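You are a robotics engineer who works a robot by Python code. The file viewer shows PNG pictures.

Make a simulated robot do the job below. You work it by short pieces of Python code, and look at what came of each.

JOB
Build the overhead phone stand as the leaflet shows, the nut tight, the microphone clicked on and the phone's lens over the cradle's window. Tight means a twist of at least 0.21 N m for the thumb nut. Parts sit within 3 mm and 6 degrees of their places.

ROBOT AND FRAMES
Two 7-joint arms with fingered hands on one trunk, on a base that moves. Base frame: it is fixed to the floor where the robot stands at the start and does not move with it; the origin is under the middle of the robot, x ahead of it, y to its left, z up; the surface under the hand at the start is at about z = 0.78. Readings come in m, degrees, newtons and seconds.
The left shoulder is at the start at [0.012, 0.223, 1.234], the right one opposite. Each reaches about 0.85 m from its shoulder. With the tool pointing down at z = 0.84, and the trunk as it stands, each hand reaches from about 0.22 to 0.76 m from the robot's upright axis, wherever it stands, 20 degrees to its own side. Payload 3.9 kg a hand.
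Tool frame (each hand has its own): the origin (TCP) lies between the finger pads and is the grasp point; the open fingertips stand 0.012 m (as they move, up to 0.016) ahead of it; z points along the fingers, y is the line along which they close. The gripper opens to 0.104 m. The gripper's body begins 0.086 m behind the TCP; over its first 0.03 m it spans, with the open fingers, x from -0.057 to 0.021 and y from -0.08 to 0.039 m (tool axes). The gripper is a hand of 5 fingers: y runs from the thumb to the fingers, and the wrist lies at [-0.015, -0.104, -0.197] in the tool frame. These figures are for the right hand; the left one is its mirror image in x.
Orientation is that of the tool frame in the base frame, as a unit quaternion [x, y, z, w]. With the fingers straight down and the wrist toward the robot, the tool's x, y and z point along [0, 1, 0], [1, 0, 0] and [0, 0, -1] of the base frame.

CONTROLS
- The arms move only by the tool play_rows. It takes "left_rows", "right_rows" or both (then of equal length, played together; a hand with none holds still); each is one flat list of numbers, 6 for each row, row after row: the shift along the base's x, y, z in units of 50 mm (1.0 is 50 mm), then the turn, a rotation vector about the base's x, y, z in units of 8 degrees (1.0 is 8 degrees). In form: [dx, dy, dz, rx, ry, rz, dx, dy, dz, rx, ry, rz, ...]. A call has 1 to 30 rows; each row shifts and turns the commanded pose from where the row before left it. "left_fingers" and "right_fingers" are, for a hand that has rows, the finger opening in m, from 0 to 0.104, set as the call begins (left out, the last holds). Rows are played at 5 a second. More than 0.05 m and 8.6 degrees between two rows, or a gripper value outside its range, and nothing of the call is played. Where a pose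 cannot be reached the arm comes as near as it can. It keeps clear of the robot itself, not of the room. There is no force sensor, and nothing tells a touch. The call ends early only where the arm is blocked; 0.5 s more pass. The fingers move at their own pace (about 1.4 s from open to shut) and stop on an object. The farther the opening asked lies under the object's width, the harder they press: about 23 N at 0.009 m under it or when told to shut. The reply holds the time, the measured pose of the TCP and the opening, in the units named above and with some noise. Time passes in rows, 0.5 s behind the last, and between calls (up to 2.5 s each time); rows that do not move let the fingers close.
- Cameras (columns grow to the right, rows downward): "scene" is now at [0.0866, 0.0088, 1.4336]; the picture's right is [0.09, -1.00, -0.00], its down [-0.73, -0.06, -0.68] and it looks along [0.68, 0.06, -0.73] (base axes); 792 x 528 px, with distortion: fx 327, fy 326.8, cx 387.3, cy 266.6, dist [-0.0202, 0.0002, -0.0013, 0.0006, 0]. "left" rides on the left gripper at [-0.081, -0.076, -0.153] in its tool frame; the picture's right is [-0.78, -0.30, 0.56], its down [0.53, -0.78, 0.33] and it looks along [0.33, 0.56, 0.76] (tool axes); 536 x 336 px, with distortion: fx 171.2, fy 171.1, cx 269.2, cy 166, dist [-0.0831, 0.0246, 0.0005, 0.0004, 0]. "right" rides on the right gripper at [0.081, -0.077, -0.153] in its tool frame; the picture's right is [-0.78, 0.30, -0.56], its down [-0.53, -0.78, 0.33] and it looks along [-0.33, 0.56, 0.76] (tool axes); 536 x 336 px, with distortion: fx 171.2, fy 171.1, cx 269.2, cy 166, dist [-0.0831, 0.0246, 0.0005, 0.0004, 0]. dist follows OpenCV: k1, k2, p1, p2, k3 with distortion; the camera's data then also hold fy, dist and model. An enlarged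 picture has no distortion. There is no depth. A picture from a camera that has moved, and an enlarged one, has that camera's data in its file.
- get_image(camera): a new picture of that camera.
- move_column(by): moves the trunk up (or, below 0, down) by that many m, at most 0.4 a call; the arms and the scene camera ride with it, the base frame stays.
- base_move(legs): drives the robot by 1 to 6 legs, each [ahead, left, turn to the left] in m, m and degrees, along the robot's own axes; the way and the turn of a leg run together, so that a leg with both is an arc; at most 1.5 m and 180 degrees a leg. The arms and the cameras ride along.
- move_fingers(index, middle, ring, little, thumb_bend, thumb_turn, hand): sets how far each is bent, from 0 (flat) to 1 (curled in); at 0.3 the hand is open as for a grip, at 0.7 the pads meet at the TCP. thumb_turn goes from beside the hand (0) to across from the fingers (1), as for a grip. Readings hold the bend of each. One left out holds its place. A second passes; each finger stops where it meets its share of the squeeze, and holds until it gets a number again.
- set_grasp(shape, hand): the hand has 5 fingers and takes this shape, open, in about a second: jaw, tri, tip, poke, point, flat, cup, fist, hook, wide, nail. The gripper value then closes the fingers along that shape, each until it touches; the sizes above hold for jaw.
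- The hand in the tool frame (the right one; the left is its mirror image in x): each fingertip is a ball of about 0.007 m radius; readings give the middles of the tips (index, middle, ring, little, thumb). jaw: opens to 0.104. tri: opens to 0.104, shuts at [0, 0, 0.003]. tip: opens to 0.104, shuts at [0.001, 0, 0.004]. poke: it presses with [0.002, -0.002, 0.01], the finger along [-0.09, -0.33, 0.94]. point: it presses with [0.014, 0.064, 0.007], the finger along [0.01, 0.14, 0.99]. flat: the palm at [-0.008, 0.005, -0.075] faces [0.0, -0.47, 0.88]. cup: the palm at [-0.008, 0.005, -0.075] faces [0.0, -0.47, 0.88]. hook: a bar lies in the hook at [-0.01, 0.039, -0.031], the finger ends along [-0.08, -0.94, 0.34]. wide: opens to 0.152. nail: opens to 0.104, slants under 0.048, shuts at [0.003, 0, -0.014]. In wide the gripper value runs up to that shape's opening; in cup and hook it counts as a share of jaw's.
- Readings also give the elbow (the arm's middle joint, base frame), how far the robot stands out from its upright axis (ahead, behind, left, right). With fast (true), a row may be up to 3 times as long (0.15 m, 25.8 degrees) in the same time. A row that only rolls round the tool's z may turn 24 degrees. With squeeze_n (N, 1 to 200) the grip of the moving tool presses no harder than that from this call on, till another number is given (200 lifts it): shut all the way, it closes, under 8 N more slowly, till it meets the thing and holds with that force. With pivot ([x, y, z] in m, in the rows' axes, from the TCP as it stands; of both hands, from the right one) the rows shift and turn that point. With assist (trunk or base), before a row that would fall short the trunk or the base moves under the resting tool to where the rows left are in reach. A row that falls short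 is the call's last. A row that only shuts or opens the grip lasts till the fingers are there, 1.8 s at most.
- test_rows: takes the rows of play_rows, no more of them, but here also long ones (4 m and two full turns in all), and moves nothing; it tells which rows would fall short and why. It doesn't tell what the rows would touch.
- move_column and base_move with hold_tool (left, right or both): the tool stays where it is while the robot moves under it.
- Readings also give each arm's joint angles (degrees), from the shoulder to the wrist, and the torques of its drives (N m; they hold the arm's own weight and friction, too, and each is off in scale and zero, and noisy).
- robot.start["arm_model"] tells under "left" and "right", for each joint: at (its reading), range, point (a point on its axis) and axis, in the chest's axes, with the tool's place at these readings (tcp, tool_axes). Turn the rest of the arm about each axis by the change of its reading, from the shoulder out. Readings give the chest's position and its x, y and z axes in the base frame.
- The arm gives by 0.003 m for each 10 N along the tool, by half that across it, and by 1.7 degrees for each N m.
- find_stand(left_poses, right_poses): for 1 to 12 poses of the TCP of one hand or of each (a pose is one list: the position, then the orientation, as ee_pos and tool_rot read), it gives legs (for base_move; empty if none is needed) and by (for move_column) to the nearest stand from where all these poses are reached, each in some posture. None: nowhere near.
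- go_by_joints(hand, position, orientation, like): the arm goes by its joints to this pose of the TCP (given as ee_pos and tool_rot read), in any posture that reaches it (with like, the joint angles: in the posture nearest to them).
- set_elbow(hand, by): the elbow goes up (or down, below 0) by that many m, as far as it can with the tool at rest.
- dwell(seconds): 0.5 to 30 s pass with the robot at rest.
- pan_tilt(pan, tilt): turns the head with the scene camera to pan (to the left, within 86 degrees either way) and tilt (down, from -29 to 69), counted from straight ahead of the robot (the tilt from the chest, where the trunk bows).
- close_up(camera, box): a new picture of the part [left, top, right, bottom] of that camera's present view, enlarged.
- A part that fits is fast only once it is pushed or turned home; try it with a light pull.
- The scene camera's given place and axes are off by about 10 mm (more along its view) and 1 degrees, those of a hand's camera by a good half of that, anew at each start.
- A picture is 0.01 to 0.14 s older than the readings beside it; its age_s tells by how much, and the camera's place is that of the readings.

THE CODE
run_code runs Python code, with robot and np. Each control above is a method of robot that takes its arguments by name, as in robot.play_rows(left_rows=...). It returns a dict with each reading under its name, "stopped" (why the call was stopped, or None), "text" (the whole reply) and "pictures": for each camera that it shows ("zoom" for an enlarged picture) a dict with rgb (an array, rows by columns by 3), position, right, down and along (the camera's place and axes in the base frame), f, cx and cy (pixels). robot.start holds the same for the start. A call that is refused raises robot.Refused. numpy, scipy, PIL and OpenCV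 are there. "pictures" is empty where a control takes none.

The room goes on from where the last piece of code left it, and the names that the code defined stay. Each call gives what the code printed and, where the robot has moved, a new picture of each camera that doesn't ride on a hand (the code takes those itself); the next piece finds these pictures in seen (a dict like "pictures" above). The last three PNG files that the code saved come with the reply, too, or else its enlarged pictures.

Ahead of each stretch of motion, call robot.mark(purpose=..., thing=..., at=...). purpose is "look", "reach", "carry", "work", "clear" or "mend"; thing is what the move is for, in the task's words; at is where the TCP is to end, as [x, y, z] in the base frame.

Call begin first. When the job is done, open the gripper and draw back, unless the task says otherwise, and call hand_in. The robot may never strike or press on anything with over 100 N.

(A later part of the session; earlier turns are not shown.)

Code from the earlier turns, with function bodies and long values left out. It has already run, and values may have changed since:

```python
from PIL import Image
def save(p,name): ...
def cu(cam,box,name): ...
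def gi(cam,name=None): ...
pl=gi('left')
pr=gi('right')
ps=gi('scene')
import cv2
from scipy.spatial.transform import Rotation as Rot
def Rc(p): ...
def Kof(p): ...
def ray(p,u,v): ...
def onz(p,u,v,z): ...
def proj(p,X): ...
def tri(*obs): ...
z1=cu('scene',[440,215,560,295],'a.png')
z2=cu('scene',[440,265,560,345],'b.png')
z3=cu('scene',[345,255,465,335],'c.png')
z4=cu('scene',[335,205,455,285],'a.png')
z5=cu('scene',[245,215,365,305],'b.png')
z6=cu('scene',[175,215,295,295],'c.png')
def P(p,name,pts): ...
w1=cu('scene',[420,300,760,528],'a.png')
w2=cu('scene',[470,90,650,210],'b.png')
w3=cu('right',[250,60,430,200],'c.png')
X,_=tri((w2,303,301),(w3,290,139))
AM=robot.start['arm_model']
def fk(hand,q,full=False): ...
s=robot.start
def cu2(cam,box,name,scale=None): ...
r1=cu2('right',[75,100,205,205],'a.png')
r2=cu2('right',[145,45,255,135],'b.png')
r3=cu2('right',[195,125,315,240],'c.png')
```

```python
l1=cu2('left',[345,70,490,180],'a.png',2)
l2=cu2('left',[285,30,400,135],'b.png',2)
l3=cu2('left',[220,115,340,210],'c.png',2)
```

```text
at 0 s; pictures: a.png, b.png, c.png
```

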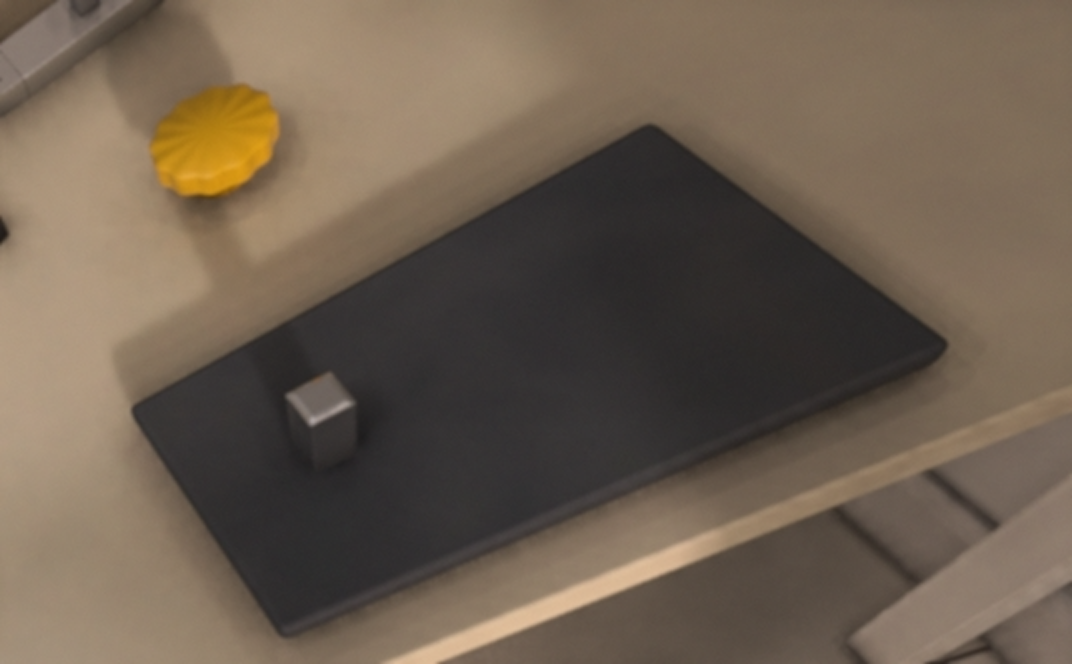

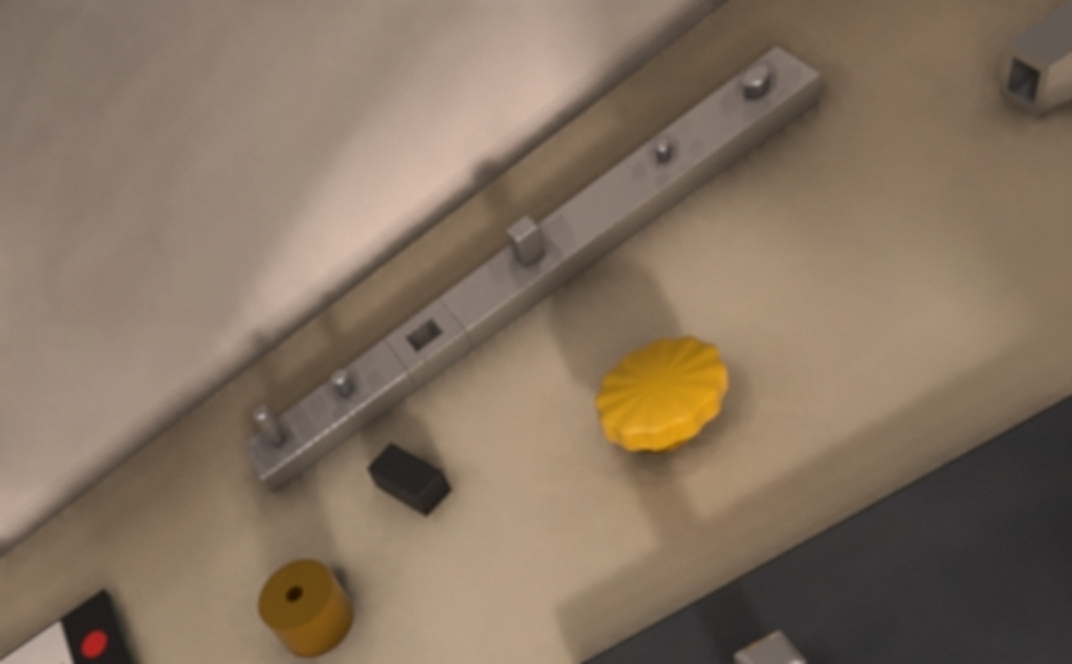

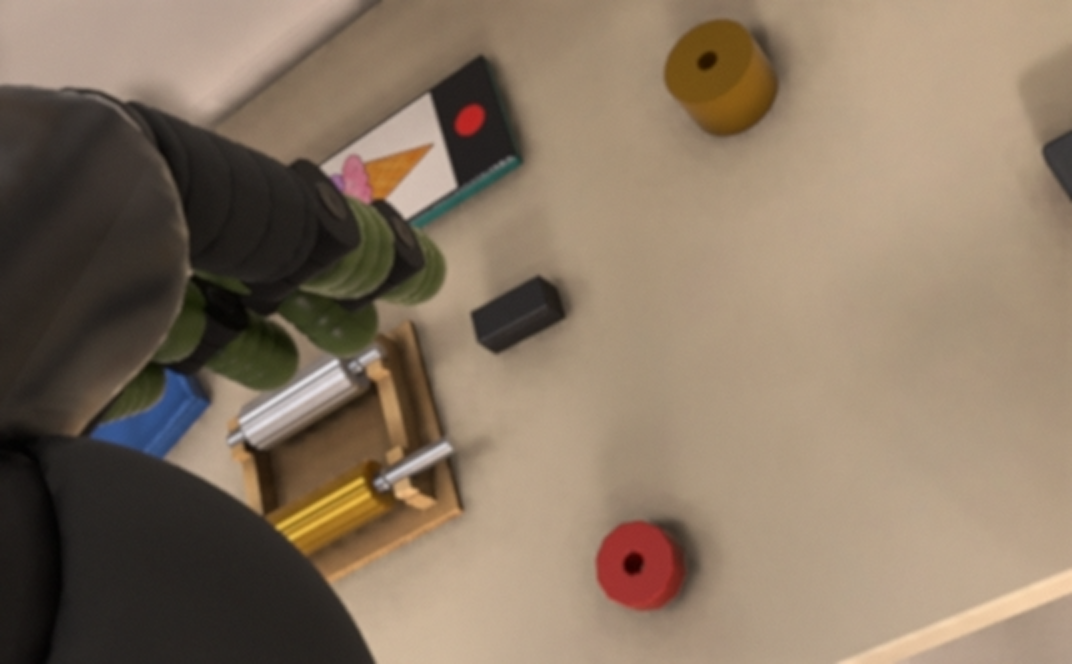

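```python
from scipy.optimize import least_squares
CAL={c:np.zeros(7) for c in('scene','left','right')}   # t(3, m, camera axes), rotvec(3, rad), log f
for p in (ps,z1,z2,z3,z4,z5,z6,w1,w2): p['cam']='scene'
for p in (pr,w3,r1,r2,r3): p['cam']='right'
for p in (pl,l1,l2,l3): p['cam']='left'
def orth(R):
    U,_,Vt=np.linalg.svd(R); return U@Vt
def campose(p,cal=None):
    c=(cal or CAL)[p['cam']]
    if '_R' not in p: p['_R']=orth(np.array([p['right'],p['down'],p['along']],float).T)
    R=p['_R']
    return np.array(p['position'],float)+R@c[:3], R@Rot.from_rotvec(c[3:6]).as_matrix(), np.exp(c[6])
def proj(p,X,cal=None):
    X=np.atleast_2d(np.array(X,float)); o,R,s=campose(p,cal); c=(X-o)@R
    x=c[:,0]/c[:,2]*s;y=c[:,1]/c[:,2]*s
    if 'dist' in p:
        k1,k2,p1,p2,k3=p['dist']; r2_=x*x+y*y; g=1+k1*r2_+k2*r2_**2+k3*r2_**3
        x,y=x*g+2*p1*x*y+p2*(r2_+2*x*x), y*g+p1*(r2_+2*y*y)+2*p2*x*y
    return np.stack([p['f']*x+p['cx'],p.get('fy',p['f'])*y+p['cy']],1).squeeze()
def ray(p,u,v):
    if 'dist' in p:
        xy=cv2.undistortPointsIter(np.array([[[u,v]]],float),Kof(p),np.array(p['dist'],float),None,None,(3,50,1e-9))[0,0]
    else: xy=[(u-p['cx'])/p['f'],(v-p['cy'])/p['f']]
    o,R,s=campose(p); d=R@np.array([xy[0]/s,xy[1]/s,1.]); return o,d/np.linalg.norm(d)
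h=lambda p,u,v:(p,(u+.5)/2-.5,(v+.5)/2-.5)
OBS={'peg':[(z3,244,207),(r1,215,114),h(l1,321,396)],
'whole':[(z4,83,274),(z5,642,186),(r2,11,94),h(l2,294,594),h(l3,707,61)],
'bhole':[(z4,365,167.5),(r2,242,155),h(l2,424,335)],
'pin1':[(z4,190,114),(r2,155,60),h(l2,261,411)],
'knob':[(z4,446,331),(r2,207,261),(r1,402,56),h(l1,216,132),h(l2,664,386)],
'stud':[(z2,599,233),(r3,289,255)],
'nut':[(z5,328,440),h(l3,633,564)],
'btn':[(z5,470,106),h(l3,470,120),h(l2,95,644)],
'cone':[(z5,431,100),h(l3,433,144)],
'lcorner':[(w2,303,301),(w3,290,139)],'lbtn':[(w2,259,236),(w3,302,84)],
'shelfback':[(w2,488,175),(w3,365,128)],
'bFL':[(z3,161,159),(r1,229,59),h(l1,131,409)],
'bFR':[(z3,598,210),(r1,435,201),h(l1,652,122)],
'boomR':[(z4,737,182),(r2,410,278),h(l2,779,46)],
'boomRn':[(z4,736,222),(r2,397,297),h(l2,820,75)],
'boomLn':[(z4,152,170),(r2,122,75),h(l2,262,477)],
}
PRI={'scene':np.r_[.007,.007,.012,np.radians([1,1,1]),.003],'left':np.r_[.004,.004,.007,np.radians([.6,.6,.6]),.003],'right':np.r_[.004,.004,.007,np.radians([.6,.6,.6]),.003]}
KNOWN=[]  # (p,u,v,X,sigma_px)
def BA(OBS,extra=None,show=True):
    names=list(OBS); X0=np.array([tri(*OBS[n])[0] for n in names]); cams=list(CAL)
    def un(x): return {c:x[7*i:7*i+7] for i,c in enumerate(cams)},x[21:].reshape(-1,3)
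    def res(x):
        cal,X=un(x); r=[cal[c]/PRI[c] for c in cams]
        for n,Xi in zip(names,X):
            for p,u,v in OBS[n]: r.append((proj(p,Xi,cal)-[u,v])/1.0)
        for p,u,v,Xk,sg in KNOWN: r.append((proj(p,Xk,cal)-[u,v])/sg)
        if extra: r.append(np.atleast_1d(extra(dict(zip(names,X)),cal)))
        return np.concatenate(r)
    sol=least_squares(res,np.r_[np.concatenate([CAL[c] for c in cams]),X0.ravel()],x_scale=0.001,loss='soft_l1',f_scale=2)
    cal,X=un(sol.x); 
    sd=np.sqrt(np.diag(np.linalg.inv(sol.jac.T@sol.jac)))
    for i,c in enumerate(cams):
        CAL[c]=cal[c].copy()
        if show: print(c,(cal[c][:3]*1000).round(1),np.degrees(cal[c][3:6]).round(2),round(cal[c][6],4),'sd',(sd[7*i:7*i+3]*1000).round(1),np.degrees(sd[7*i+3:7*i+6]).round(2))
    if show:
        for j,(n,Xi) in enumerate(zip(names,X)): print(n,Xi,(sd[21+3*j:24+3*j]*1000).round(1),[round(float(np.linalg.norm(proj(p,Xi)-[u,v])),1) for p,u,v in OBS[n]])
    return dict(zip(names,X))
PT=BA(OBS,lambda X,cal:np.array([X['bFL'][2]-X['bFR'][2],X['boomR'][2]-X['boomLn'][2],X['boomRn'][2]-X['bhole'][2],X['btn'][2]-X['cone'][2]])/0.0005)
```

```text
scene [ 0.4 -6.4  0.5] [0.6  0.59 0.64] 0.0002 sd [4.1 4.6 8.4] [0.42 0.36 0.34]
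left [-0.6  0.6  1.7] [-0.1   0.06  0.18] 0.0001 sd [3.4 3.2 5.3] [0.42 0.38 0.37]
right [-0.2  2.   0.8] [ 0.71 -0.53  0.06] 0.0001 sd [3.5 3.1 4.9] [0.43 0.42 0.36]
peg [0.5804 0.0583 0.8577] [ 6.3  3.5 10.3] [0.8, 0.8, 0.8]
whole [0.7323 0.1653 0.8356] [ 9.7  5.1 11.6] [0.3, 0.4, 0.1, 0.0, 0.0]
bhole [0.8236 0.0546 0.8232] [11.9  4.4 12.2] [0.5, 0.6, 0.2]
pin1 [0.8267 0.1319 0.8466] [12.   5.  11.7] [0.1, 0.2, 0.4]
knob [0.7067 0.0139 0.838 ] [ 8.9  3.9 11.2] [1.1, 0.3, 0.9, 1.1, 1.7]
stud [ 0.5999 -0.3018  0.8127] [ 7.3  8.4 11.5] [0.1, 0.3]
nut [0.5815 0.2757 0.8219] [ 6.8  6.8 11.5] [0.0, 0.0]
btn [0.7872 0.2596 0.8319] [15.3  8.1 15.5] [0.2, 0.3, 0.1]
cone [0.79   0.2797 0.8319] [15.5  8.7 15.5] [0.1, 0.3]
lcorner [ 0.6959 -0.2409  1.1288] [10.5  7.6  6.4] [0.3, 0.5]
lbtn [ 0.7071 -0.2167  1.1529] [10.6  7.   5.9] [0.4, 0.6]
shelfback [ 0.8605 -0.3798  1.1198] [12.9 10.   7.1] [1.1, 4.7]
bFL [0.6344 0.0955 0.8193] [ 7.5  4.  11.4] [0.2, 0.6, 0.5]
bFR [ 0.6207 -0.0723  0.8194] [ 7.3  4.3 11.4] [0.1, 0.5, 0.6]
boomR [ 0.8249 -0.1098  0.824 ] [12.1  5.6 12.3] [0.1, 0.7, 0.6]
boomRn [ 0.7988 -0.1082  0.8231] [11.4  5.4 12.2] [0.5, 1.6, 0.4]
boomLn [0.8147 0.1484 0.8239] [11.8  5.3 12.3] [0.5, 0.4, 0.6]
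at 0 s; pictures: none, as the robot has not moved
```

```python
def cu2(cam,box,name=None,scale=None):
    r=robot.close_up(camera=cam,box=[int(round(b)) for b in box]); p=r['pictures']['zoom']; p['cam']=cam
    im=p['rgb']
    if scale: im=cv2.resize(im,None,fx=scale,fy=scale,interpolation=cv2.INTER_CUBIC)
    if name: Image.fromarray(im).save(name)
    return p
f1=cu2('scene',[190,330,430,490],'a.png')
f2=cu2('left',[270,180,430,280],'b.png',2)
f3=cu2('right',[30,140,190,240],'c.png',2)
```

```text
at 0 s; pictures: a.png, b.png, c.png
```

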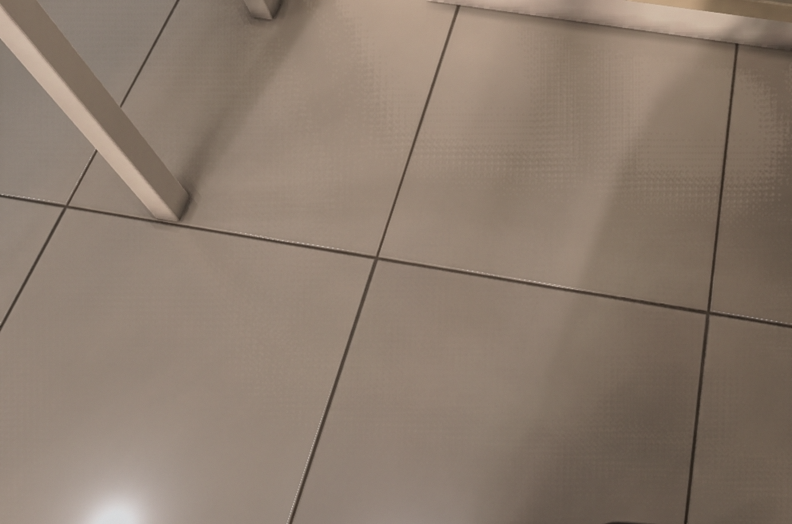

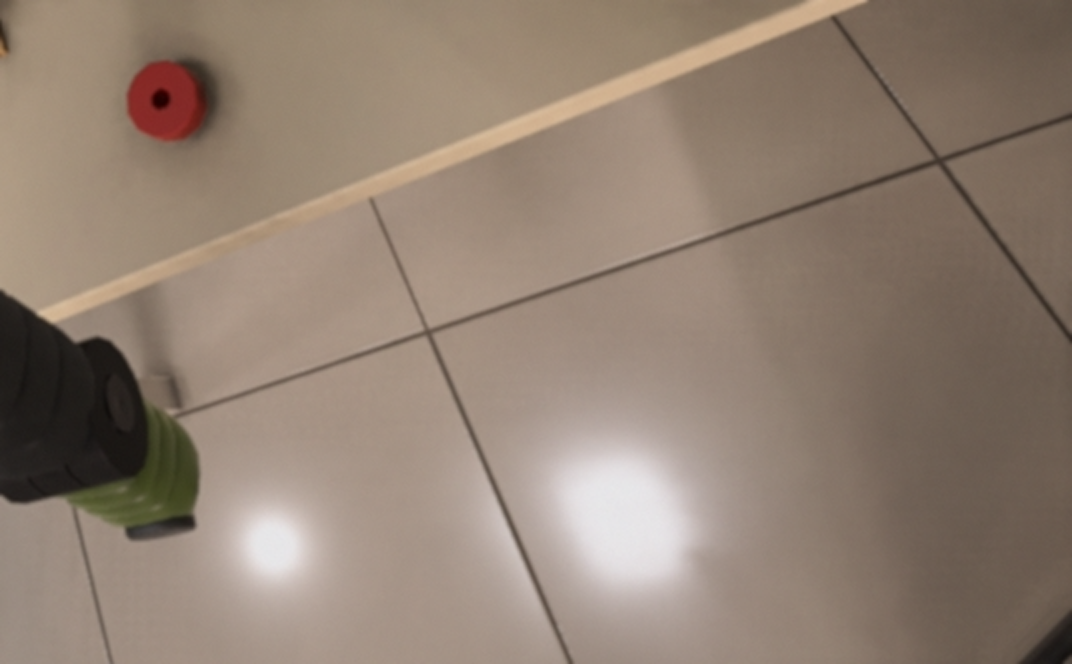

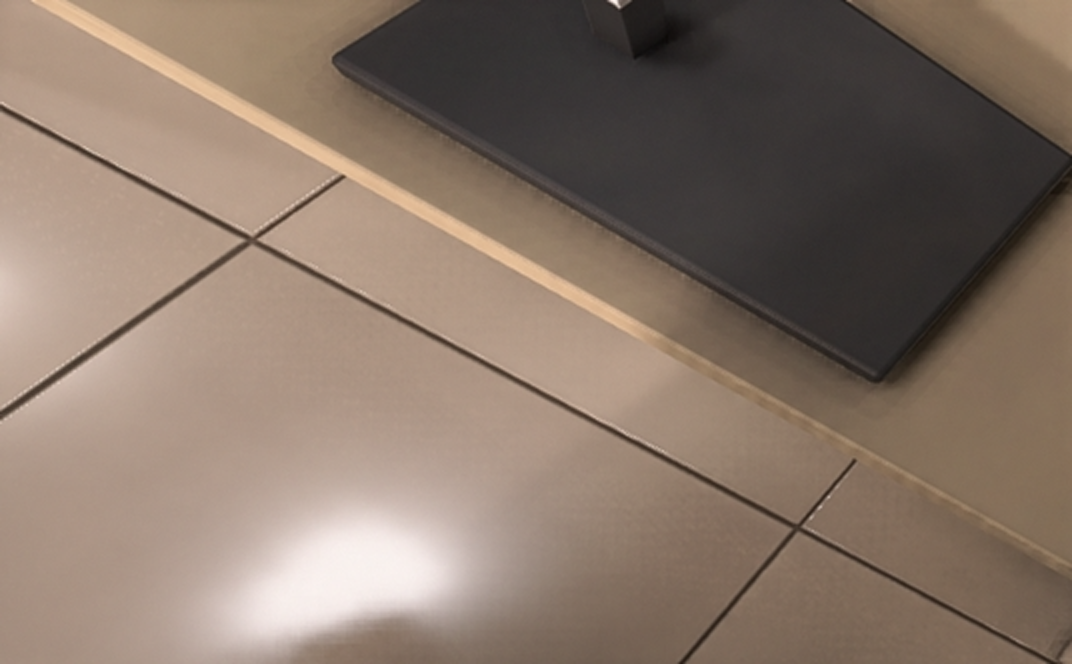

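```python
OBS['t1']=[(f1,377,258),h(f2,429,332),h(f3,252,239)]
OBS['t2']=[(f1,708.5,313),h(f2,939,159),h(f3,799,526)]
OBS['nut'].append(h(f2,161,98))
def ex0(X,cal): return np.array([X['bFL'][2]-X['bFR'][2],X['boomR'][2]-X['boomLn'][2],X['boomRn'][2]-X['bhole'][2],X['btn'][2]-X['cone'][2],X['t1'][2],X['t2'][2]])/0.0005
PT=BA(OBS,ex0)
print(onz(f1,67,207,0),'leg',onz(f1,178,222,0),onz(f1,189,195,0))
```

```text
scene [ -0.4  -5.2 -16.9] [0.27 0.65 0.56] -0.0006 sd [3.9 4.5 6.6] [0.39 0.34 0.34]
left [-0.9  1.6  8.1] [-0.38 -0.3   0.23] 0.002 sd [3.3 3.1 5. ] [0.37 0.34 0.36]
right [1.  2.1 5.2] [0.47 0.01 0.  ] 0.0006 sd [3.4 3.1 4.9] [0.38 0.34 0.36]
peg [0.5917 0.0595 0.8339] [4.9 3.5 5.6] [0.7, 0.7, 0.9]
whole [0.7549 0.1733 0.8067] [5.5 4.3 5.6] [0.3, 0.3, 0.5, 0.2, 0.3]
bhole [0.8527 0.0559 0.7926] [6.  4.5 5.8] [0.3, 0.5, 0.2]
pin1 [0.8557 0.1381 0.8176] [6.2 4.6 5.9] [0.2, 0.4, 1.0]
knob [0.7264 0.0127 0.8109] [5.4 4.  5.7] [1.3, 0.2, 0.9, 1.1, 1.7]
stud [ 0.611  -0.3205  0.7884] [6.1 5.  6.9] [0.2, 0.6]
nut [0.5935 0.2899 0.7943] [5.5 4.5 6.5] [0.1, 0.4, 0.5]
btn [0.8265 0.2785 0.7904] [10.4  5.7  9.3] [0.1, 0.2, 0.1]
cone [0.8296 0.3003 0.7904] [10.5  6.   9.3] [0.2, 0.3]
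lcorner [ 0.7151 -0.2559  1.1207] [7.5 5.2 5.7] [0.1, 0.2]
lbtn [ 0.7267 -0.2299  1.1463] [7.3 4.8 5.4] [0.1, 0.1]
shelfback [ 0.8757 -0.396   1.116 ] [10.3  7.5  6.7] [1.1, 5.6]
bFL [0.6498 0.099  0.7915] [5.2 3.9 5.5] [0.2, 0.6, 0.5]
bFR [ 0.6355 -0.0786  0.7916] [5.1 3.9 5.5] [0.5, 1.1, 0.2]
boomR [ 0.8548 -0.1191  0.7931] [6.  4.7 5.7] [0.2, 0.3, 0.4]
boomRn [ 0.8267 -0.1173  0.7926] [5.9 4.6 5.8] [0.7, 1.7, 0.6]
boomLn [0.8434 0.1557 0.793 ] [6.  4.7 5.7] [0.6, 0.4, 1.2]
t1 [0.5647 0.4107 0.    ] [9.5 7.2 0.5] [0.6, 0.7, 1.1]
t2 [ 0.5287 -0.04   -0.    ] [9.2 6.6 0.5] [0.5, 0.4, 0.6]
[0.6008 0.8601 0.    ] leg [0.592  0.6972 0.    ] [0.63   0.6962 0.    ]
at 0 s; pictures: none, as the robot has not moved
```

```python
def Rz(a): return Rot.from_euler('z',a,degrees=True).as_matrix()
def Rx(a): return Rot.from_euler('x',a,degrees=True).as_matrix()
def Ry(a): return Rot.from_euler('y',a,degrees=True).as_matrix()
RD=np.array([[0,1,0],[1,0,0],[0,0,-1.]]).T
def axes(y,z):
    y=np.array(y,float);z=np.array(z,float);z/=np.linalg.norm(z);y=y-z*(y@z);y/=np.linalg.norm(y);return np.array([np.cross(y,z),y,z]).T
def chest_of(x,y,hd,dz=0):
    C=Rz(hd)@np.array(robot.start['chest axes']).T; return np.array([x,y,1.2337+dz])+Rz(hd)@np.array([-0.024,0,0]),C
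def rodr(a,t):
    K=np.array([[0,-a[2],a[1]],[a[2],0,-a[0]],[-a[1],a[0],0]]); return np.eye(3)+np.sin(t)*K+(1-np.cos(t))*K@K
_M={h_:dict(a=[np.array(a)/np.linalg.norm(a) for a in AM[h_]['axis']],p=np.array(AM[h_]['point']),at=np.array(AM[h_]['at']),tcp=np.array(AM[h_]['tcp']),Rt=orth(np.array(AM[h_]['tool_axes']).T),rg=np.array(AM[h_]['range'])) for h_ in AM}
def fk(hand,q):
    m=_M[hand]; R=np.eye(3); t=np.zeros(3); pts=[];axs=[]
    for i in range(7):
        a=m['a'][i];p=m['p'][i]; pts.append(R@p+t);axs.append(R@a)
        Ri=rodr(a,np.radians(q[i]-m['at'][i])); t=t+R@(p-Ri@p); R=R@Ri
    return R@m['tcp']+t,R@m['Rt'],np.array(pts),np.array(axs)
def ik(hand,T,R,ch,q0,iters=80,center=0.0):
    c,C=ch; T=C.T@(np.array(T)-c); R=C.T@R; q=np.array(q0,float); rg=_M[hand]['rg']
    for it in range(iters):
        t,Rt,pts,ax=fk(hand,q); e=np.r_[T-t,0.3*Rot.from_matrix(R@Rt.T).as_rotvec()]
        if np.linalg.norm(e)<2e-4: break
        J=np.vstack([np.cross(ax,t-pts).T,0.3*ax.T])
        for k in range(3):
            dq=J.T@np.linalg.solve(J@J.T+1e-4*np.eye(6),e)
            blocked=((q<=rg[:,0]+2.01)&(dq<0))|((q>=rg[:,1]-2.01)&(dq>0))
            if not blocked.any(): break
            J[:,blocked]=0
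        dq=np.degrees(dq); dq*=min(1,20/max(1e-9,abs(dq).max())); q=np.clip(q+dq,rg[:,0]+2,rg[:,1]-2)
    return q,np.linalg.norm(e),pts@C.T+c
rng=np.random.default_rng(0)
def allik(hand,T,R,ch,n=40,show=6):
    rg=_M[hand]['rg'];out=[]
    for i in range(n):
        q0=rng.uniform(rg[:,0],rg[:,1]); q0[:4]=np.array([40,25,-20,90])+rng.normal(0,25,4)
        q,e,pts=ik(hand,T,R,ch,q0,50)
        if e<1e-3: out.append((np.minimum(q-rg[:,0],rg[:,1]-q).min(),q,pts))
    out.sort(key=lambda o:o[2][3][2])
    for br in(-1,1):
        o2=[o for o in out if np.sign(o[1][5])==br]
        for o in o2[::max(1,len(o2)//(show//2))]: print('   ',o[1].round(0),'margin',round(o[0]),'elbow',o[2][3].round(2))
    if not out: print('    none')
    return out
TA=-4.5
ch=chest_of(0.18,0.12,0)
for nm,T,R in [('pick gray',[.75,-.23,.797],Rz(-3)@RD),('place gray',[.592,.06,.89],Rz(TA)@axes([0,1,0],[1,0,0])),('pick black',[.69,-.325,.797],Rz(-94)@RD),('place black',[.592,.06,1.0],Rz(TA)@axes([0,1,0],[1,0,0]))]:
    print(nm); allik('right',T,R,ch)
r=robot.test_rows(right_rows=[0,0,-3,0,0,0]); print(r)
```

```text
pick gray
    [ 30.   1.  24.  74.   3. -66. -23.] margin 24 elbow [ 0.37 -0.12  0.96]
    [ 28.  31. -20.  74.  29. -57.  13.] margin 54 elbow [ 0.34 -0.27  0.99]
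    [ 41.  45. -53.  74.  40. -46.  32.] margin 68 elbow [ 0.36 -0.33  1.06]
    [  91.   40. -143.   74.   43.  -17.   89.] margin 4 elbow [ 0.45 -0.3   1.22]
    [ 46. -16.  61.  74. 162.  63. 129.] margin 2 elbow [ 0.43 -0.03  1.02]
    [  42.   46.  -55.   74. -139.   46. -147.] margin 25 elbow [ 0.36 -0.33  1.06]
    [  51.   49.  -71.   74. -136.   41. -139.] margin 28 elbow [ 0.38 -0.34  1.09]
    [  83.   46. -125.   74. -132.   24. -109.] margin 22 elbow [ 0.43 -0.33  1.19]
place gray
    [ -16.   13.  -25.  111.   84.   -4. -170.] margin 2 elbow [ 0.12 -0.17  0.92]
    [-14.  17. -29. 111. -31.  -0. -52.] margin 33 elbow [ 0.13 -0.19  0.92]
    [ -1.  32. -49. 111. -83. -20.  13.] margin 33 elbow [ 0.2  -0.26  0.95]
    [ 18.  40. -74. 111. -77. -39.  19.] margin 33 elbow [ 0.28 -0.3   0.98]
    [-19.   6. -19. 111. -95.  13.   4.] margin 29 elbow [ 0.1  -0.13  0.92]
    [ -14.   17.  -29.  111. -161.    0.   78.] margin 3 elbow [ 0.13 -0.19  0.92]
    [-14.  17. -29. 111. 152.   0. 125.] margin 12 elbow [ 0.13 -0.19  0.92]
    [   7.   37.  -61.  111.  100.   30. -164.] margin 8 elbow [ 0.24 -0.29  0.96]
pick black
    [ 34.   6.  13.  64. -38. -90.  77.] margin 25 elbow [ 0.39 -0.14  0.97]
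    [ 34.  21. -12.  64. -13. -97.  91.] margin 18 elbow [ 0.38 -0.22  0.99]
    [ 50. -15.  62.  64. -81. -65.  62.] margin 8 elbow [ 0.44 -0.04  1.03]
    [ 33.  11.   6.  64. 149.  93. -99.] margin 15 elbow [ 0.38 -0.17  0.97]
    [  40.   -7.   39.   64.  118.   77. -113.] margin 16 elbow [ 0.42 -0.08  0.99]
    [  47.   38.  -54.   64. -156.   95.  -67.] margin 8 elbow [ 0.39 -0.29  1.06]
place black
    [ -16.    5.  -20.  130.   29.  -26. -117.] margin 14 elbow [ 0.12 -0.13  0.92]
    [ -7.  24. -34. 130. -13. -23. -62.] margin 14 elbow [ 0.17 -0.22  0.93]
    [  6.  36. -50. 130. -39. -31. -26.] margin 14 elbow [ 0.23 -0.29  0.96]
    [ 42.  46. -90. 130. -52. -54.   6.] margin 14 elbow [ 0.35 -0.33  1.05]
    [ -17.    4.  -19.  130. -149.   27.   59.] margin 14 elbow [ 0.11 -0.12  0.92]
    [ -4.  27. -37. 130. 159.  24. 128.] margin 5 elbow [ 0.19 -0.24  0.94]
    [ 11.  39. -55. 130. 137.  34. 160.] margin 12 elbow [ 0.25 -0.3   0.98]
{'stopped': None, 'text': 'every row is in reach\nright fingertips at the last pose, as now bent (base frame): [[0.579, -0.17, 0.928], [0.58, -0.187, 0.927], [0.58, -0.204, 0.931], [0.578, -0.219, 0.95], [0.462, -0.176, 0.929]]', 'every row is in reach': '', 'right fingertips at the last pose, as now bent (base frame)': [[0.579, -0.17, 0.928], [0.58, -0.187, 0.927], [0.58, -0.204, 0.931], [0.578, -0.219, 0.95], [0.462, -0.176, 0.929]], 'pictures': {}}
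at 0 s; pictures: scene
```

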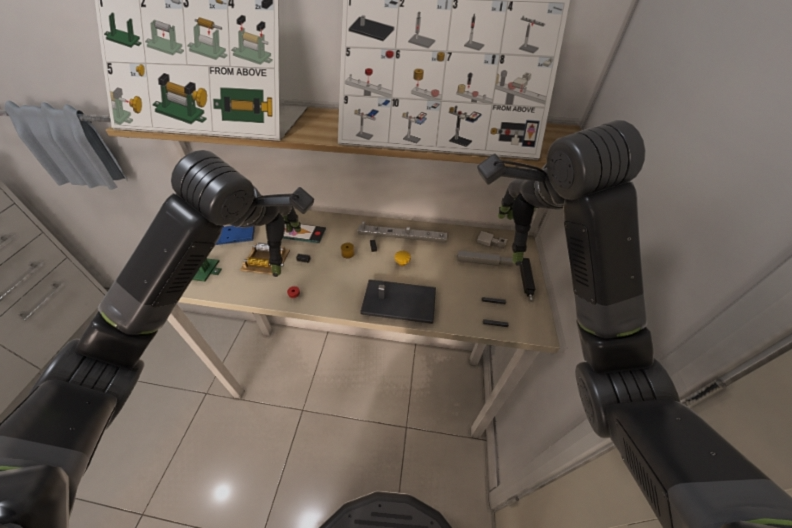

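```python
def summ(hand,T,R,ch,n=24):
    rg=_M[hand]['rg'];out=[]
    for i in range(n):
        q0=np.array([40,25,-20,90,0,-60,0.])+rng.normal(0,1,7)*[25,25,40,20,50,20,60]
        q,e,pts=ik(hand,T,R,ch,q0,40)
        if e<1e-3 and q[5]<0: out.append((np.minimum(q-rg[:,0],rg[:,1]-q).min(),q,pts))
    if not out: return 'none'
    out.sort(key=lambda o:o[2][3][2]); a=out[0]; b=max(out,key=lambda o:o[0])
    return 'low %s e%s | best %s e%s'%(a[1].round(0).astype(int),a[2][3].round(2),b[1].round(0).astype(int),b[2][3].round(2))
RP=Rz(TA)@axes([0,1,0],[1,0,0])
tasks=[('right','pick gray',[.75,-.22,.797],Rz(-3)@RD),('right','place gray',[.592,.06,.89],RP),('right','pick black',[.69,-.325,.797],Rz(-94)@RD),('right','place black',[.592,.06,1.02],RP),
('right','pick boom',[.85,.01,.797],Rz(TA)@RD),('right','place boom',[.588,.01,1.08],Rz(TA)@RD),
('right','pick lamp',[.84,-.23,.797],Rz(-15)@RD),('right','place lamp',[.55,.01,1.08],Rz(85)@RD),
('left','nut0',[.592,.06,1.06],Rz(20)@RD),('left','nut-45',[.592,.06,1.06],Rz(-45)@RD),('left','nut-100',[.592,.06,1.06],Rz(-100)@RD),
('left','weight',[.755,.173,.8],Rz(-30)@RD),('left','weight pl',[.598,.14,1.09],Rz(-30)@RD),
('left','cradle',[.8,.56,.797],Rz(10)@RD),('left','phone',[.83,.35,.797],Rz(TA)@RD),('left','cradle pl',[.58,-.1,1.08],Rz(-94)@RD)]
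for st in [(0.21,0.19,0,0.0),(0.1,0.19,0,0.04)]:
    ch=chest_of(*st); print(st)
    for hd,nm,T,R in tasks: print('  ',nm,summ(hd,T,R,ch))
```

```text
(0.21, 0.19, 0, 0.0)
   pick gray low [ 25  11  22  76  14 -68 -23] e[ 0.37 -0.1   0.95] | best [ 33  51 -44  76  46 -44  23] e[ 0.35 -0.28  1.06]
   place gray low [-27  13 -11 116 106 -17 170] e[ 0.1  -0.11  0.94] | best [ -6  45 -48 116 -98 -25  34] e[ 0.21 -0.26  0.99]
   pick black low [ 31  11  21  66 -37 -86  69] e[ 0.4  -0.1   0.97] | best [ 32   8  25  66 -41 -84  67] e[ 0.41 -0.09  0.97]
   place black low [ -24   -8    3  139   58  -47 -146] e[0.11 0.01 0.93] | best [ -24   -8    3  139   58  -47 -146] e[0.11 0.01 0.93]
   pick boom low [ 39  -2  -5  56  -5 -58  11] e[ 0.44 -0.02  0.99] | best [ 63  23 -84  56  40 -46  56] e[ 0.5  -0.14  1.09]
   place boom low [  61   45  -46  138   51 -113   71] e[ 0.44 -0.26  1.13] | best [  67   49  -54  138   54 -108   75] e[ 0.44 -0.27  1.16]
   pick lamp low [ 43  12  17  47   2 -54  -7] e[ 0.45 -0.11  1.01] | best [ 55  39 -64  47  50 -40  31] e[ 0.45 -0.23  1.09]
   place lamp low [  40   33   -9  122   90 -113  -24] e[ 0.42 -0.21  1.03] | best [ 49  53 -29 122 100 -91 -25] e[ 0.39 -0.29  1.11]
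   nut0 low [  91  -10  -86   94   58 -113  116] e[0.54 0.34 1.24] | best [  99  -10  -93   94   67 -105  121] e[0.54 0.34 1.28]
   nut-45 low [  39  -21  -37  107   10 -112    6] e[0.43 0.28 1.01] | best [ 99   9 -94 107  65 -64  61] e[0.55 0.45 1.28]
   nut-100 low [  49  -18  -28   90   48 -113  -37] e[0.47 0.3  1.04] | best [ 91  11 -87  90 105 -59 -24] e[0.55 0.45 1.24]
   weight low [ 29 -10 -19  71   6 -64 -10] e[0.39 0.35 0.96] | best [ 56  14 -78  71  37 -49  35] e[0.49 0.47 1.05]
   weight pl low [  59    4  -48  118   36 -113   43] e[0.51 0.42 1.07] | best [ 87  19 -76 118  59 -88  66] e[0.54 0.5  1.22]
   cradle low [ 32   7  18  67   2 -62 -11] e[0.41 0.46 0.97] | best [ 47  44 -59  67  40 -45  39] e[0.41 0.63 1.07]
   phone low [ 35  -1  -6  63   1 -60   1] e[0.43 0.4  0.98] | best [ 51  23 -62  63  32 -51  38] e[0.47 0.52 1.05]
   cradle pl low [ 79 -21 -65  63  76 -75 -17] e[0.52 0.28 1.18] | best [ 90 -18 -81  63  95 -62 -16] e[0.53 0.29 1.24]
(0.1, 0.19, 0, 0.04)
   pick gray low [ 57  17  17  11  13 -35 -30] e[ 0.39 -0.13  1.12] | best [ 57  18  -2  11  30 -34 -27] e[ 0.39 -0.14  1.12]
   place gray low [ 23  42 -69  94 -97 -31  50] e[ 0.22 -0.24  1.04] | best [ 35  44 -87  94 -88 -41  49] e[ 0.26 -0.25  1.07]
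   pick black none
   place black low [  -6    2   -2  117   60  -36 -142] e[ 0.1  -0.04  0.95] | best [  65   53 -110  117  -60  -49   35] e[ 0.3  -0.28  1.18]
   pick boom none
   place boom low [  36  -13    2  116  -17 -113   -5] e[0.32 0.04 1.03] | best [ 82  48 -79 116  52 -84  71] e[ 0.35 -0.26  1.24]
   pick lamp none
   place lamp low [  45   23  -12   97   73 -113  -44] e[ 0.34 -0.16  1.07] | best [ 83  54 -79  97 112 -68 -46] e[ 0.32 -0.29  1.25]
   nut0 low [  57  -21  -50   73   -4 -112   68] e[0.37 0.28 1.12] | best [ 90 -10 -93  73  54 -96 102] e[0.43 0.34 1.27]
   nut-45 low [ 45 -21 -26  84  11 -95  -6] e[0.34 0.29 1.07] | best [ 91   7 -94  84  68 -56  40] e[0.44 0.43 1.27]
   nut-100 low [  59  -21  -17   58   40 -102  -59] e[0.38 0.29 1.13] | best [ 90   2 -93  58 120 -62 -51] e[0.44 0.4  1.27]
   weight none
   weight pl low [  43  -20  -19   96    1 -105   -3] e[0.33 0.29 1.06] | best [ 99  18 -98  96  67 -60  57] e[0.43 0.49 1.32]
   cradle none
   phone none
   cradle pl none
at 0 s; pictures: none, as the robot has not moved
```

```python
from scipy.interpolate import PchipInterpolator
from scipy.spatial.transform import Slerp
S=dict(robot.start)
def upd(r):
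    for k,v in r.items():
        if k not in('pictures','text'): S[k]=v
    return r
def pose(hand): return np.array(S[hand+'_ee_pos'],float),Rot.from_quat(S[hand+'_tool_rot']).as_matrix()
def chest_now(): return np.array(S['chest position']),orth(np.array(S['chest axes']).T)
def rep(*hands):
    for hd in hands or('left','right'):
        p_,R=pose(hd); print(hd,p_,'y',R[:,1].round(3),'z',R[:,2].round(3),'open',S[hd+'_opening'],'q',S[hd+'_joint angles'],'elb',S[hd+'_elbow'])
    print('t',S['time_s'],'stopped',S['stopped'],'base',S['robot x, y, heading'],'out',S['stands out'])
def path(p0,R0,wps,v=0.035,w=7.0,n=None,ease=True):
    """smooth path through waypoints [(p,R)], returns list of poses"""
    Ps=[np.array(p0,float)]+[np.array(a,float) for a,b in wps]; Rs=[R0]
    for a,b in wps: Rs.append(Rs[-1] if b is None else b)
    d=[max(np.linalg.norm(Ps[i+1]-Ps[i])/v,np.degrees(Rot.from_matrix(Rs[i+1]@Rs[i].T).magnitude())/w,1e-3) for i in range(len(wps))]
    s_=np.r_[0,np.cumsum(d)]
    fp=PchipInterpolator(s_,np.array(Ps)); fr=Slerp(s_,Rot.from_matrix(np.array(Rs)))
    N=n or int(np.ceil(s_[-1]+(1.5 if ease and s_[-1]>1.5 else 0)))
    while True:
        wgt=np.ones(N)
        if ease and N>=4: wgt[0]=0.5;wgt[-1]=0.35;wgt[-2]=0.75
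        u=np.minimum(np.cumsum(wgt)/wgt.sum(),1)*s_[-1]
        out=[(fp(x),fr(x).as_matrix()) for x in u]
        rw=np.array(torows(p0,R0,out)).reshape(-1,6)
        if np.linalg.norm(rw[:,:3],axis=1).max()<=0.98 and np.linalg.norm(rw[:,3:],axis=1).max()<=1.05: return out
        N+=1
def torows(p0,R0,poses):
    rows=[]
    for p_,R in poses:
        rows+=list((p_-p0)/0.05)+list(np.degrees(Rot.from_matrix(R@R0.T).as_rotvec())/8); p0,R0=p_,R
    return [float(x) for x in rows]
def plan(left=None,right=None,**kw):
    W={k:v for k,v in(('left',left),('right',right)) if v}
    N=max(len(path(*pose(k),v,**kw)) for k,v in W.items())
    if 'n' in kw: kw.pop('n')
    return {k:path(*pose(k),v,n=N,**kw) for k,v in W.items()}
def sim(hand,poses,every=3,ch=None,q=None):
    q=np.array(S[hand+'_joint angles']) if q is None else q
    for i,(p_,R) in enumerate(poses):
        q,e,pts=ik(hand,p_,R,ch or chest_now(),q)
        if i%every==0 or i==len(poses)-1: print(i,p_.round(3),q.round(0),'err',round(e,4),'elbow',pts[3].round(2),'wrist',pts[5].round(2))
    return q
def test(pl_):
    r=robot.test_rows(**{k+'_rows':torows(*pose(k),v) for k,v in pl_.items()}); print(r['text']); return r
def play(pl_,lf=None,rf=None,**kw):
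    rows={k:torows(*pose(k),v) for k,v in pl_.items()}; N=len(next(iter(rows.values())))//6
    for i in range(0,N,30):
        a={k+'_rows':v[6*i:6*i+180] for k,v in rows.items()}
        if lf is not None: a['left_fingers']=lf
        if rf is not None: a['right_fingers']=rf
        r=upd(robot.play_rows(**a,**kw))
        if r['stopped']: print('STOPPED',r['stopped']); break
    return r
def gi(cam,name=None,scale=2):
    r=robot.get_image(camera=cam); p=r['pictures'][cam]; p['cam']=cam
    if name: Image.fromarray(cv2.resize(p['rgb'],None,fx=scale,fy=scale,interpolation=cv2.INTER_CUBIC)).save(name)
    return p
robot.mark(purpose='reach',thing='lower post',at=[0.563,-0.015,1.08])
r=upd(robot.base_move(legs=[[0.04,0.16,0]])); print(r['text'])
```

```text
time_s: 2.0
left_ee_pos: [0.5497, 0.3952, 1.0302]
left_tool_rot: [0.707, 0.707, -0.002, 0.0]
left_opening: 0.1035
left_shape: jaw
left_bend: [0.3, 0.3, 0.3, 0.3, 0.3, 0.97]
left_fingertips: [[-0.0065, 0.0589, 0.0034], [0.0104, 0.0588, 0.0041], [0.0278, 0.0596, 0.0005], [0.0429, 0.0572, -0.0196], [-0.0002, -0.06, 0.0029]]
left_joint angles: [44.7, 34.7, -26.6, 110.8, 34.7, -99.2, 33.6]
left_joint torques: [13.81, 2.95, 5.41, 3.1, -0.39, 0.69, -0.08]
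left_elbow: [0.2574, 0.5662, 1.0481]
right_ee_pos: [0.5623, -0.0088, 1.0798]
right_tool_rot: [0.707, 0.707, -0.002, -0.001]
right_opening: 0.1034
right_shape: jaw
right_bend: [0.3, 0.3, 0.3, 0.3, 0.3, 0.97]
right_fingertips: [[0.006, 0.0585, 0.0034], [-0.0111, 0.0595, 0.004], [-0.0281, 0.0596, -0.0005], [-0.0428, 0.0577, -0.0196], [0.0, -0.0594, 0.002]]
right_joint angles: [48.9, 12.5, -16.8, 106.9, 16.5, -113.7, 21.2]
right_joint torques: [12.67, 0.83, 2.42, 6.38, -0.14, 0.17, -0.23]
right_elbow: [0.3088, -0.1258, 1.0336]
trunk travel left (down, up): [-0.347, 0.044]
robot x, y, heading: [0.0396, 0.163, -0.2]
stands out: [0.599, 0.336, 0.482, 0.35]
chest position: [0.0136, 0.1649, 1.2333]
chest axes: [[0.9999, -0.0013, -0.01], [0.0012, 1.0, -0.0017], [0.01, 0.0017, 0.9999]]
head pan, tilt: [5.1, 46.3]
at 2 s; pictures: scene
```

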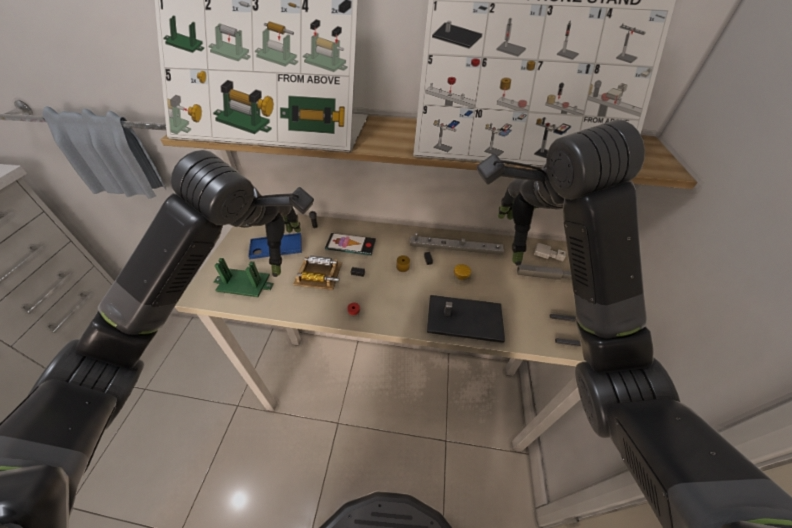

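```python
def look(cam,X,name=None,zoom=6,scale=None):
    p=gi(cam); u,v=proj(p,X); H,W=p['rgb'].shape[:2]; w=W/zoom/2;hh=H/zoom/2
    u=np.clip(u,w,W-w);v=np.clip(v,hh,H-hh)
    return cu2(cam,[u-w,v-hh,u+w,v+hh],name,scale if scale else (2 if cam!='scene' else None))
m1=cu2('scene',[235,195,367,283],'a.png')
m2=cu2('scene',[315,225,447,325],'b.png')
m3=cu2('scene',[405,225,555,345],'c.png')
```

```text
at 2 s; pictures: a.png, b.png, c.png
```

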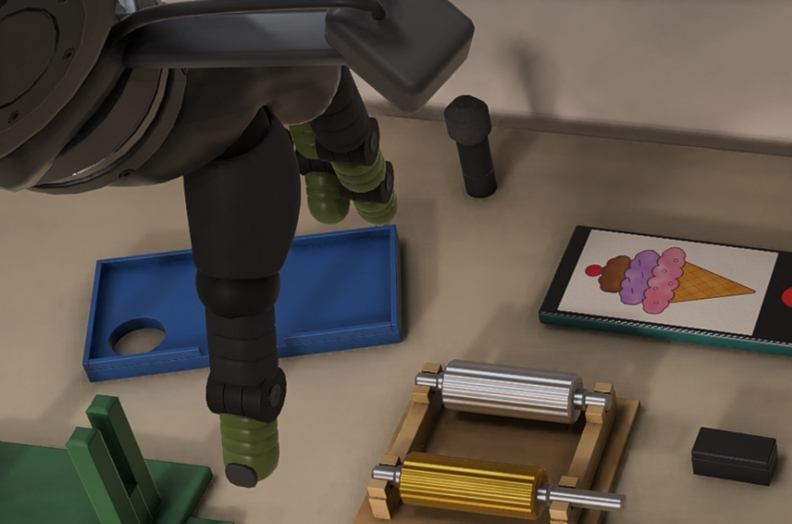

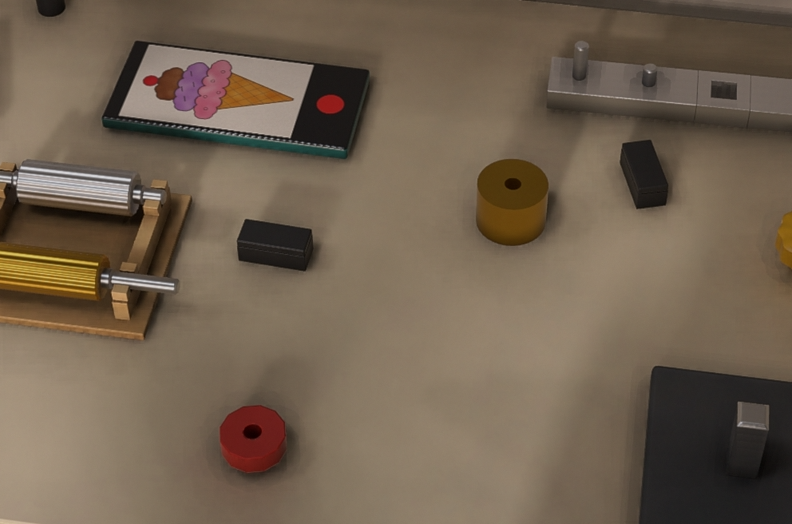

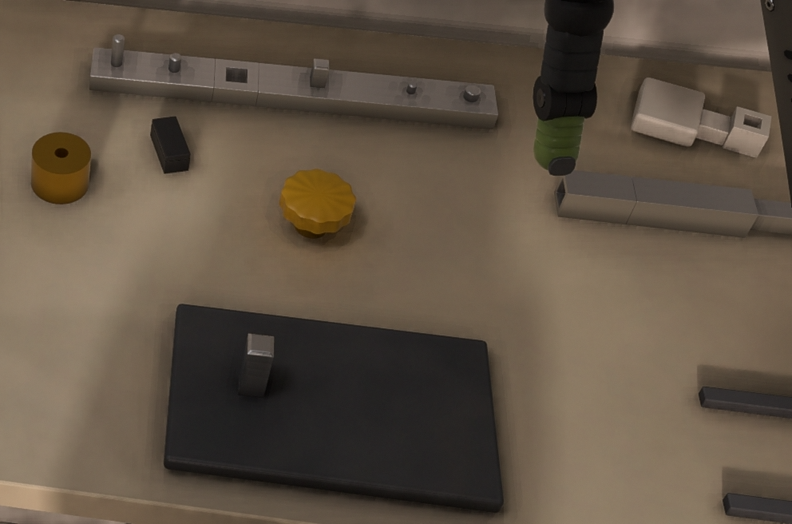

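```python
new={'whole':[(m2,513,184),(m3,62,152.5)],'nut':[(m2,252,432)],'btn':[(m2,330,104)],'cone':[(m2,294,98.5),(m1,756,291)],'bhole':[(m2,723.5,90.5),(m3,236.5,75)],'pin1':[(m2,581.5,45),(m3,118,38)],
'peg':[(m2,752.5,415.5),(m3,260,345)],'knob':[(m3,317,194)],'bFL':[(m2,652,366),(m3,177,303.5)],'bFR':[(m3,488,341)],'boomR':[(m3,495,85)],'boomRn':[(m3,497,112)],'boomLn':[(m2,547,92),(m3,90,76)]}
for n,o in new.items():
    print(n,[(proj(p,PT[n])-[u,v]).round(1).tolist() for p,u,v in o])
    OBS[n]+=o
PT=BA(OBS,ex0)
print('mic',onz(m1,481,188,.78),'cradle',[onz(m1,*a,.78) for a in[(90,382),(403,342)]],'wall',onz(m1,500,129,.78),onz(m3,300,19,.78))
print('gray',onz(m3,557,216,.78),onz(m3,750,236,.78),onz(z1,116,301,.78),onz(z1,383,329,.78))
```

```text
whole [[0.6, -1.5], [0.1, -0.8]]
nut [[0.8, -1.6]]
btn [[2.2, -0.9]]
cone [[0.7, -1.0], [0.7, -1.4]]
bhole [[1.6, -1.4], [1.1, -0.8]]
pin1 [[2.4, 0.2], [2.4, -0.2]]
peg [[3.2, -3.6], [2.9, -3.0]]
knob [[4.4, -0.4]]
bFL [[3.7, -1.5], [2.9, -0.9]]
bFR [[0.5, -1.2]]
boomR [[0.2, -0.4]]
boomRn [[2.5, 1.5]]
boomLn [[2.7, -1.3], [2.0, -0.5]]
scene [  1.7  -4.8 -20. ] [0.29 0.37 0.29] -0.0002 sd [3.5 4.  5.2] [0.38 0.24 0.11]
left [-1.8  3.   8.1] [-0.61 -0.4  -0.1 ] 0.001 sd [2.9 3.1 4.8] [0.33 0.28 0.22]
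right [2.4 1.5 5.1] [ 0.69 -0.18 -0.3 ] 0.0005 sd [3.  3.  4.8] [0.36 0.31 0.13]
peg [0.5922 0.0614 0.8318] [4.6 3.3 4.5] [0.9, 1.0, 1.5, 1.2, 1.1]
whole [0.7542 0.1763 0.8064] [4.7 3.6 4.8] [0.6, 0.6, 0.4, 0.5, 0.6, 0.7, 0.9]
bhole [0.8542 0.0593 0.7912] [4.9 3.8 5.1] [0.3, 0.6, 0.4, 0.3, 0.4]
pin1 [0.8575 0.1422 0.816 ] [4.8 3.7 5.2] [0.8, 0.7, 0.6, 0.7, 0.4]
knob [0.7285 0.0153 0.8089] [4.8 3.6 4.9] [1.2, 0.2, 0.8, 1.3, 2.0, 2.2]
stud [ 0.614  -0.3206  0.787 ] [5.7 3.9 5.8] [0.3, 0.9]
nut [0.5912 0.2919 0.7945] [4.9 3.3 4.9] [0.5, 0.5, 0.7, 0.7]
btn [0.8243 0.2822 0.7911] [5.3 3.6 5.6] [0.5, 0.1, 0.3, 0.6]
cone [0.8271 0.3036 0.7911] [5.3 3.6 5.6] [0.3, 0.6, 0.3, 0.3]
lcorner [ 0.7167 -0.2544  1.1216] [7.1 4.2 5.5] [0.1, 0.1]
lbtn [ 0.7281 -0.2283  1.1472] [6.9 3.9 5.3] [0.0, 0.0]
shelfback [ 0.8801 -0.3944  1.1163] [8.2 4.9 6.5] [1.1, 5.6]
bFL [0.6505 0.1016 0.7896] [4.8 3.5 4.5] [0.5, 0.5, 0.6, 0.7, 0.5]
bFR [ 0.6373 -0.0776  0.7897] [4.9 3.5 4.5] [0.5, 1.3, 0.3, 1.0]
boomR [ 0.8579 -0.1167  0.7915] [5.1 4.  5.1] [0.5, 0.4, 0.2, 1.0]
boomRn [ 0.8299 -0.1147  0.7911] [5.  3.9 5.1] [0.1, 2.2, 0.8, 1.9]
boomLn [0.8445 0.1598 0.7914] [4.7 3.8 5.1] [0.5, 0.3, 1.1, 0.5, 0.3]
t1 [0.5612 0.4124 0.    ] [9.1 5.5 0.5] [0.4, 0.7, 1.2]
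t2 [ 0.5284 -0.039  -0.    ] [9.4 5.1 0.5] [0.7, 0.6, 0.6]
mic [0.9083 0.4649 0.78  ] cradle [array([0.7475, 0.6208, 0.78  ]), array([0.7874, 0.476 , 0.78  ])] wall [0.9598 0.4662 0.78  ] [0.9318 0.0084 0.78  ]
gray [ 0.7493 -0.1417  0.78  ] [ 0.742  -0.2597  0.78  ] [ 0.749  -0.1425  0.78  ] [ 0.7413 -0.2575  0.78  ]
at 2 s; pictures: none, as the robot has not moved
```

```python
RLV=axes([0.98,0.21,0],[0.2,-0.92,-0.33])
pl_=plan(left=[([0.46,0.25,0.91],RLV)],right=[([0.575,-0.15,0.93],Rz(-2)@RD),([0.585,-0.205,0.865],Rz(-4)@RD)])
sim('left',pl_['left']); sim('right',pl_['right']); r=test(pl_)
if 'every row is in reach' in r['text']:
    robot.mark(purpose='reach',thing='lower post',at=[0.585,-0.205,0.865])
    play(pl_,rf=0.055); rep(); print(S['right_fingertips'])
```

```text
0 [0.545 0.388 1.025] [ 42.  35. -25. 111.  36. -97.  35.] err 0.0 elbow [0.25 0.57 1.04] wrist [0.44 0.41 1.22]
3 [0.52  0.347 0.991] [ 26.  33. -15. 117.  39. -84.  43.] err 0.0 elbow [0.19 0.56 0.99] wrist [0.4  0.43 1.16]
6 [0.495 0.306 0.956] [  9.  27.  -8. 120.  42. -66.  46.] err 0.0 elbow [0.12 0.53 0.95] wrist [0.37 0.44 1.09]
9 [0.469 0.265 0.922] [ -5.  19.  -7. 116.  52. -45.  40.] err 0.0001 elbow [0.04 0.49 0.92] wrist [0.33 0.42 1.  ]
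11 [0.46 0.25 0.91] [ -8.  18.  -8. 113.  60. -36.  34.] err 0.0 elbow [0.02 0.48 0.92] wrist [0.32 0.41 0.96]
0 [ 0.563 -0.019  1.07 ] [  47.   13.  -16.  106.   17. -112.   21.] err 0.0 elbow [ 0.3  -0.13  1.03] wrist [ 0.46 -0.03  1.27]
3 [ 0.567 -0.076  1.011] [  38.   19.  -11.  106.   19. -102.   16.] err 0.0 elbow [ 0.26 -0.16  1.  ] wrist [ 0.46 -0.09  1.21]
6 [ 0.573 -0.132  0.95 ] [ 30.  24.  -6. 101.  22. -90.  11.] err 0.0 elbow [ 0.22 -0.19  0.98] wrist [ 0.47 -0.14  1.15]
9 [ 0.581 -0.186  0.888] [ 25.  26.  -3.  91.  24. -78.   6.] err 0.0 elbow [ 0.19 -0.2   0.98] wrist [ 0.48 -0.19  1.09]
11 [ 0.585 -0.205  0.865] [ 25.  27.  -2.  87.  24. -73.   4.] err 0.0002 elbow [ 0.19 -0.21  0.97] wrist [ 0.48 -0.21  1.06]
every row is in reach
left fingertips at the last pose, as now bent (base frame): [[0.516, 0.255, 0.916], [0.516, 0.26, 0.9], [0.515, 0.269, 0.885], [0.507, 0.291, 0.877], [0.401, 0.233, 0.911]]
right fingertips at the last pose, as now bent (base frame): [[0.642, -0.207, 0.863], [0.642, -0.224, 0.862], [0.641, -0.241, 0.866], [0.638, -0.256, 0.885], [0.525, -0.205, 0.864]]
left [0.4588 0.2485 0.9106] y [0.977 0.212 0.   ] z [ 0.2   -0.921 -0.335] open 0.1038 q [-8.4, 17.6, -8.0, 113.7, 59.0, -36.6, 34.4] elb [0.0243, 0.4835, 0.922]
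right [ 0.5821 -0.2099  0.8679] y [ 0.997 -0.072 -0.001] z [-0.001 -0.001 -1.   ] open 0.0548 q [24.5, 27.0, -1.6, 87.1, 24.5, -73.8, 4.0] elb [0.1894, -0.2093, 0.9751]
t 5.5 stopped None base [0.0396, 0.1629, -0.2] out [0.611, 0.337, 0.384, 0.437]
[[0.0064, 0.0346, 0.0038], [-0.0111, 0.0352, 0.0043], [-0.026, 0.0346, 0.0001], [-0.0421, 0.0372, -0.0125], [-0.0006, -0.0353, 0.0029]]
at 6 s; pictures: scene
```

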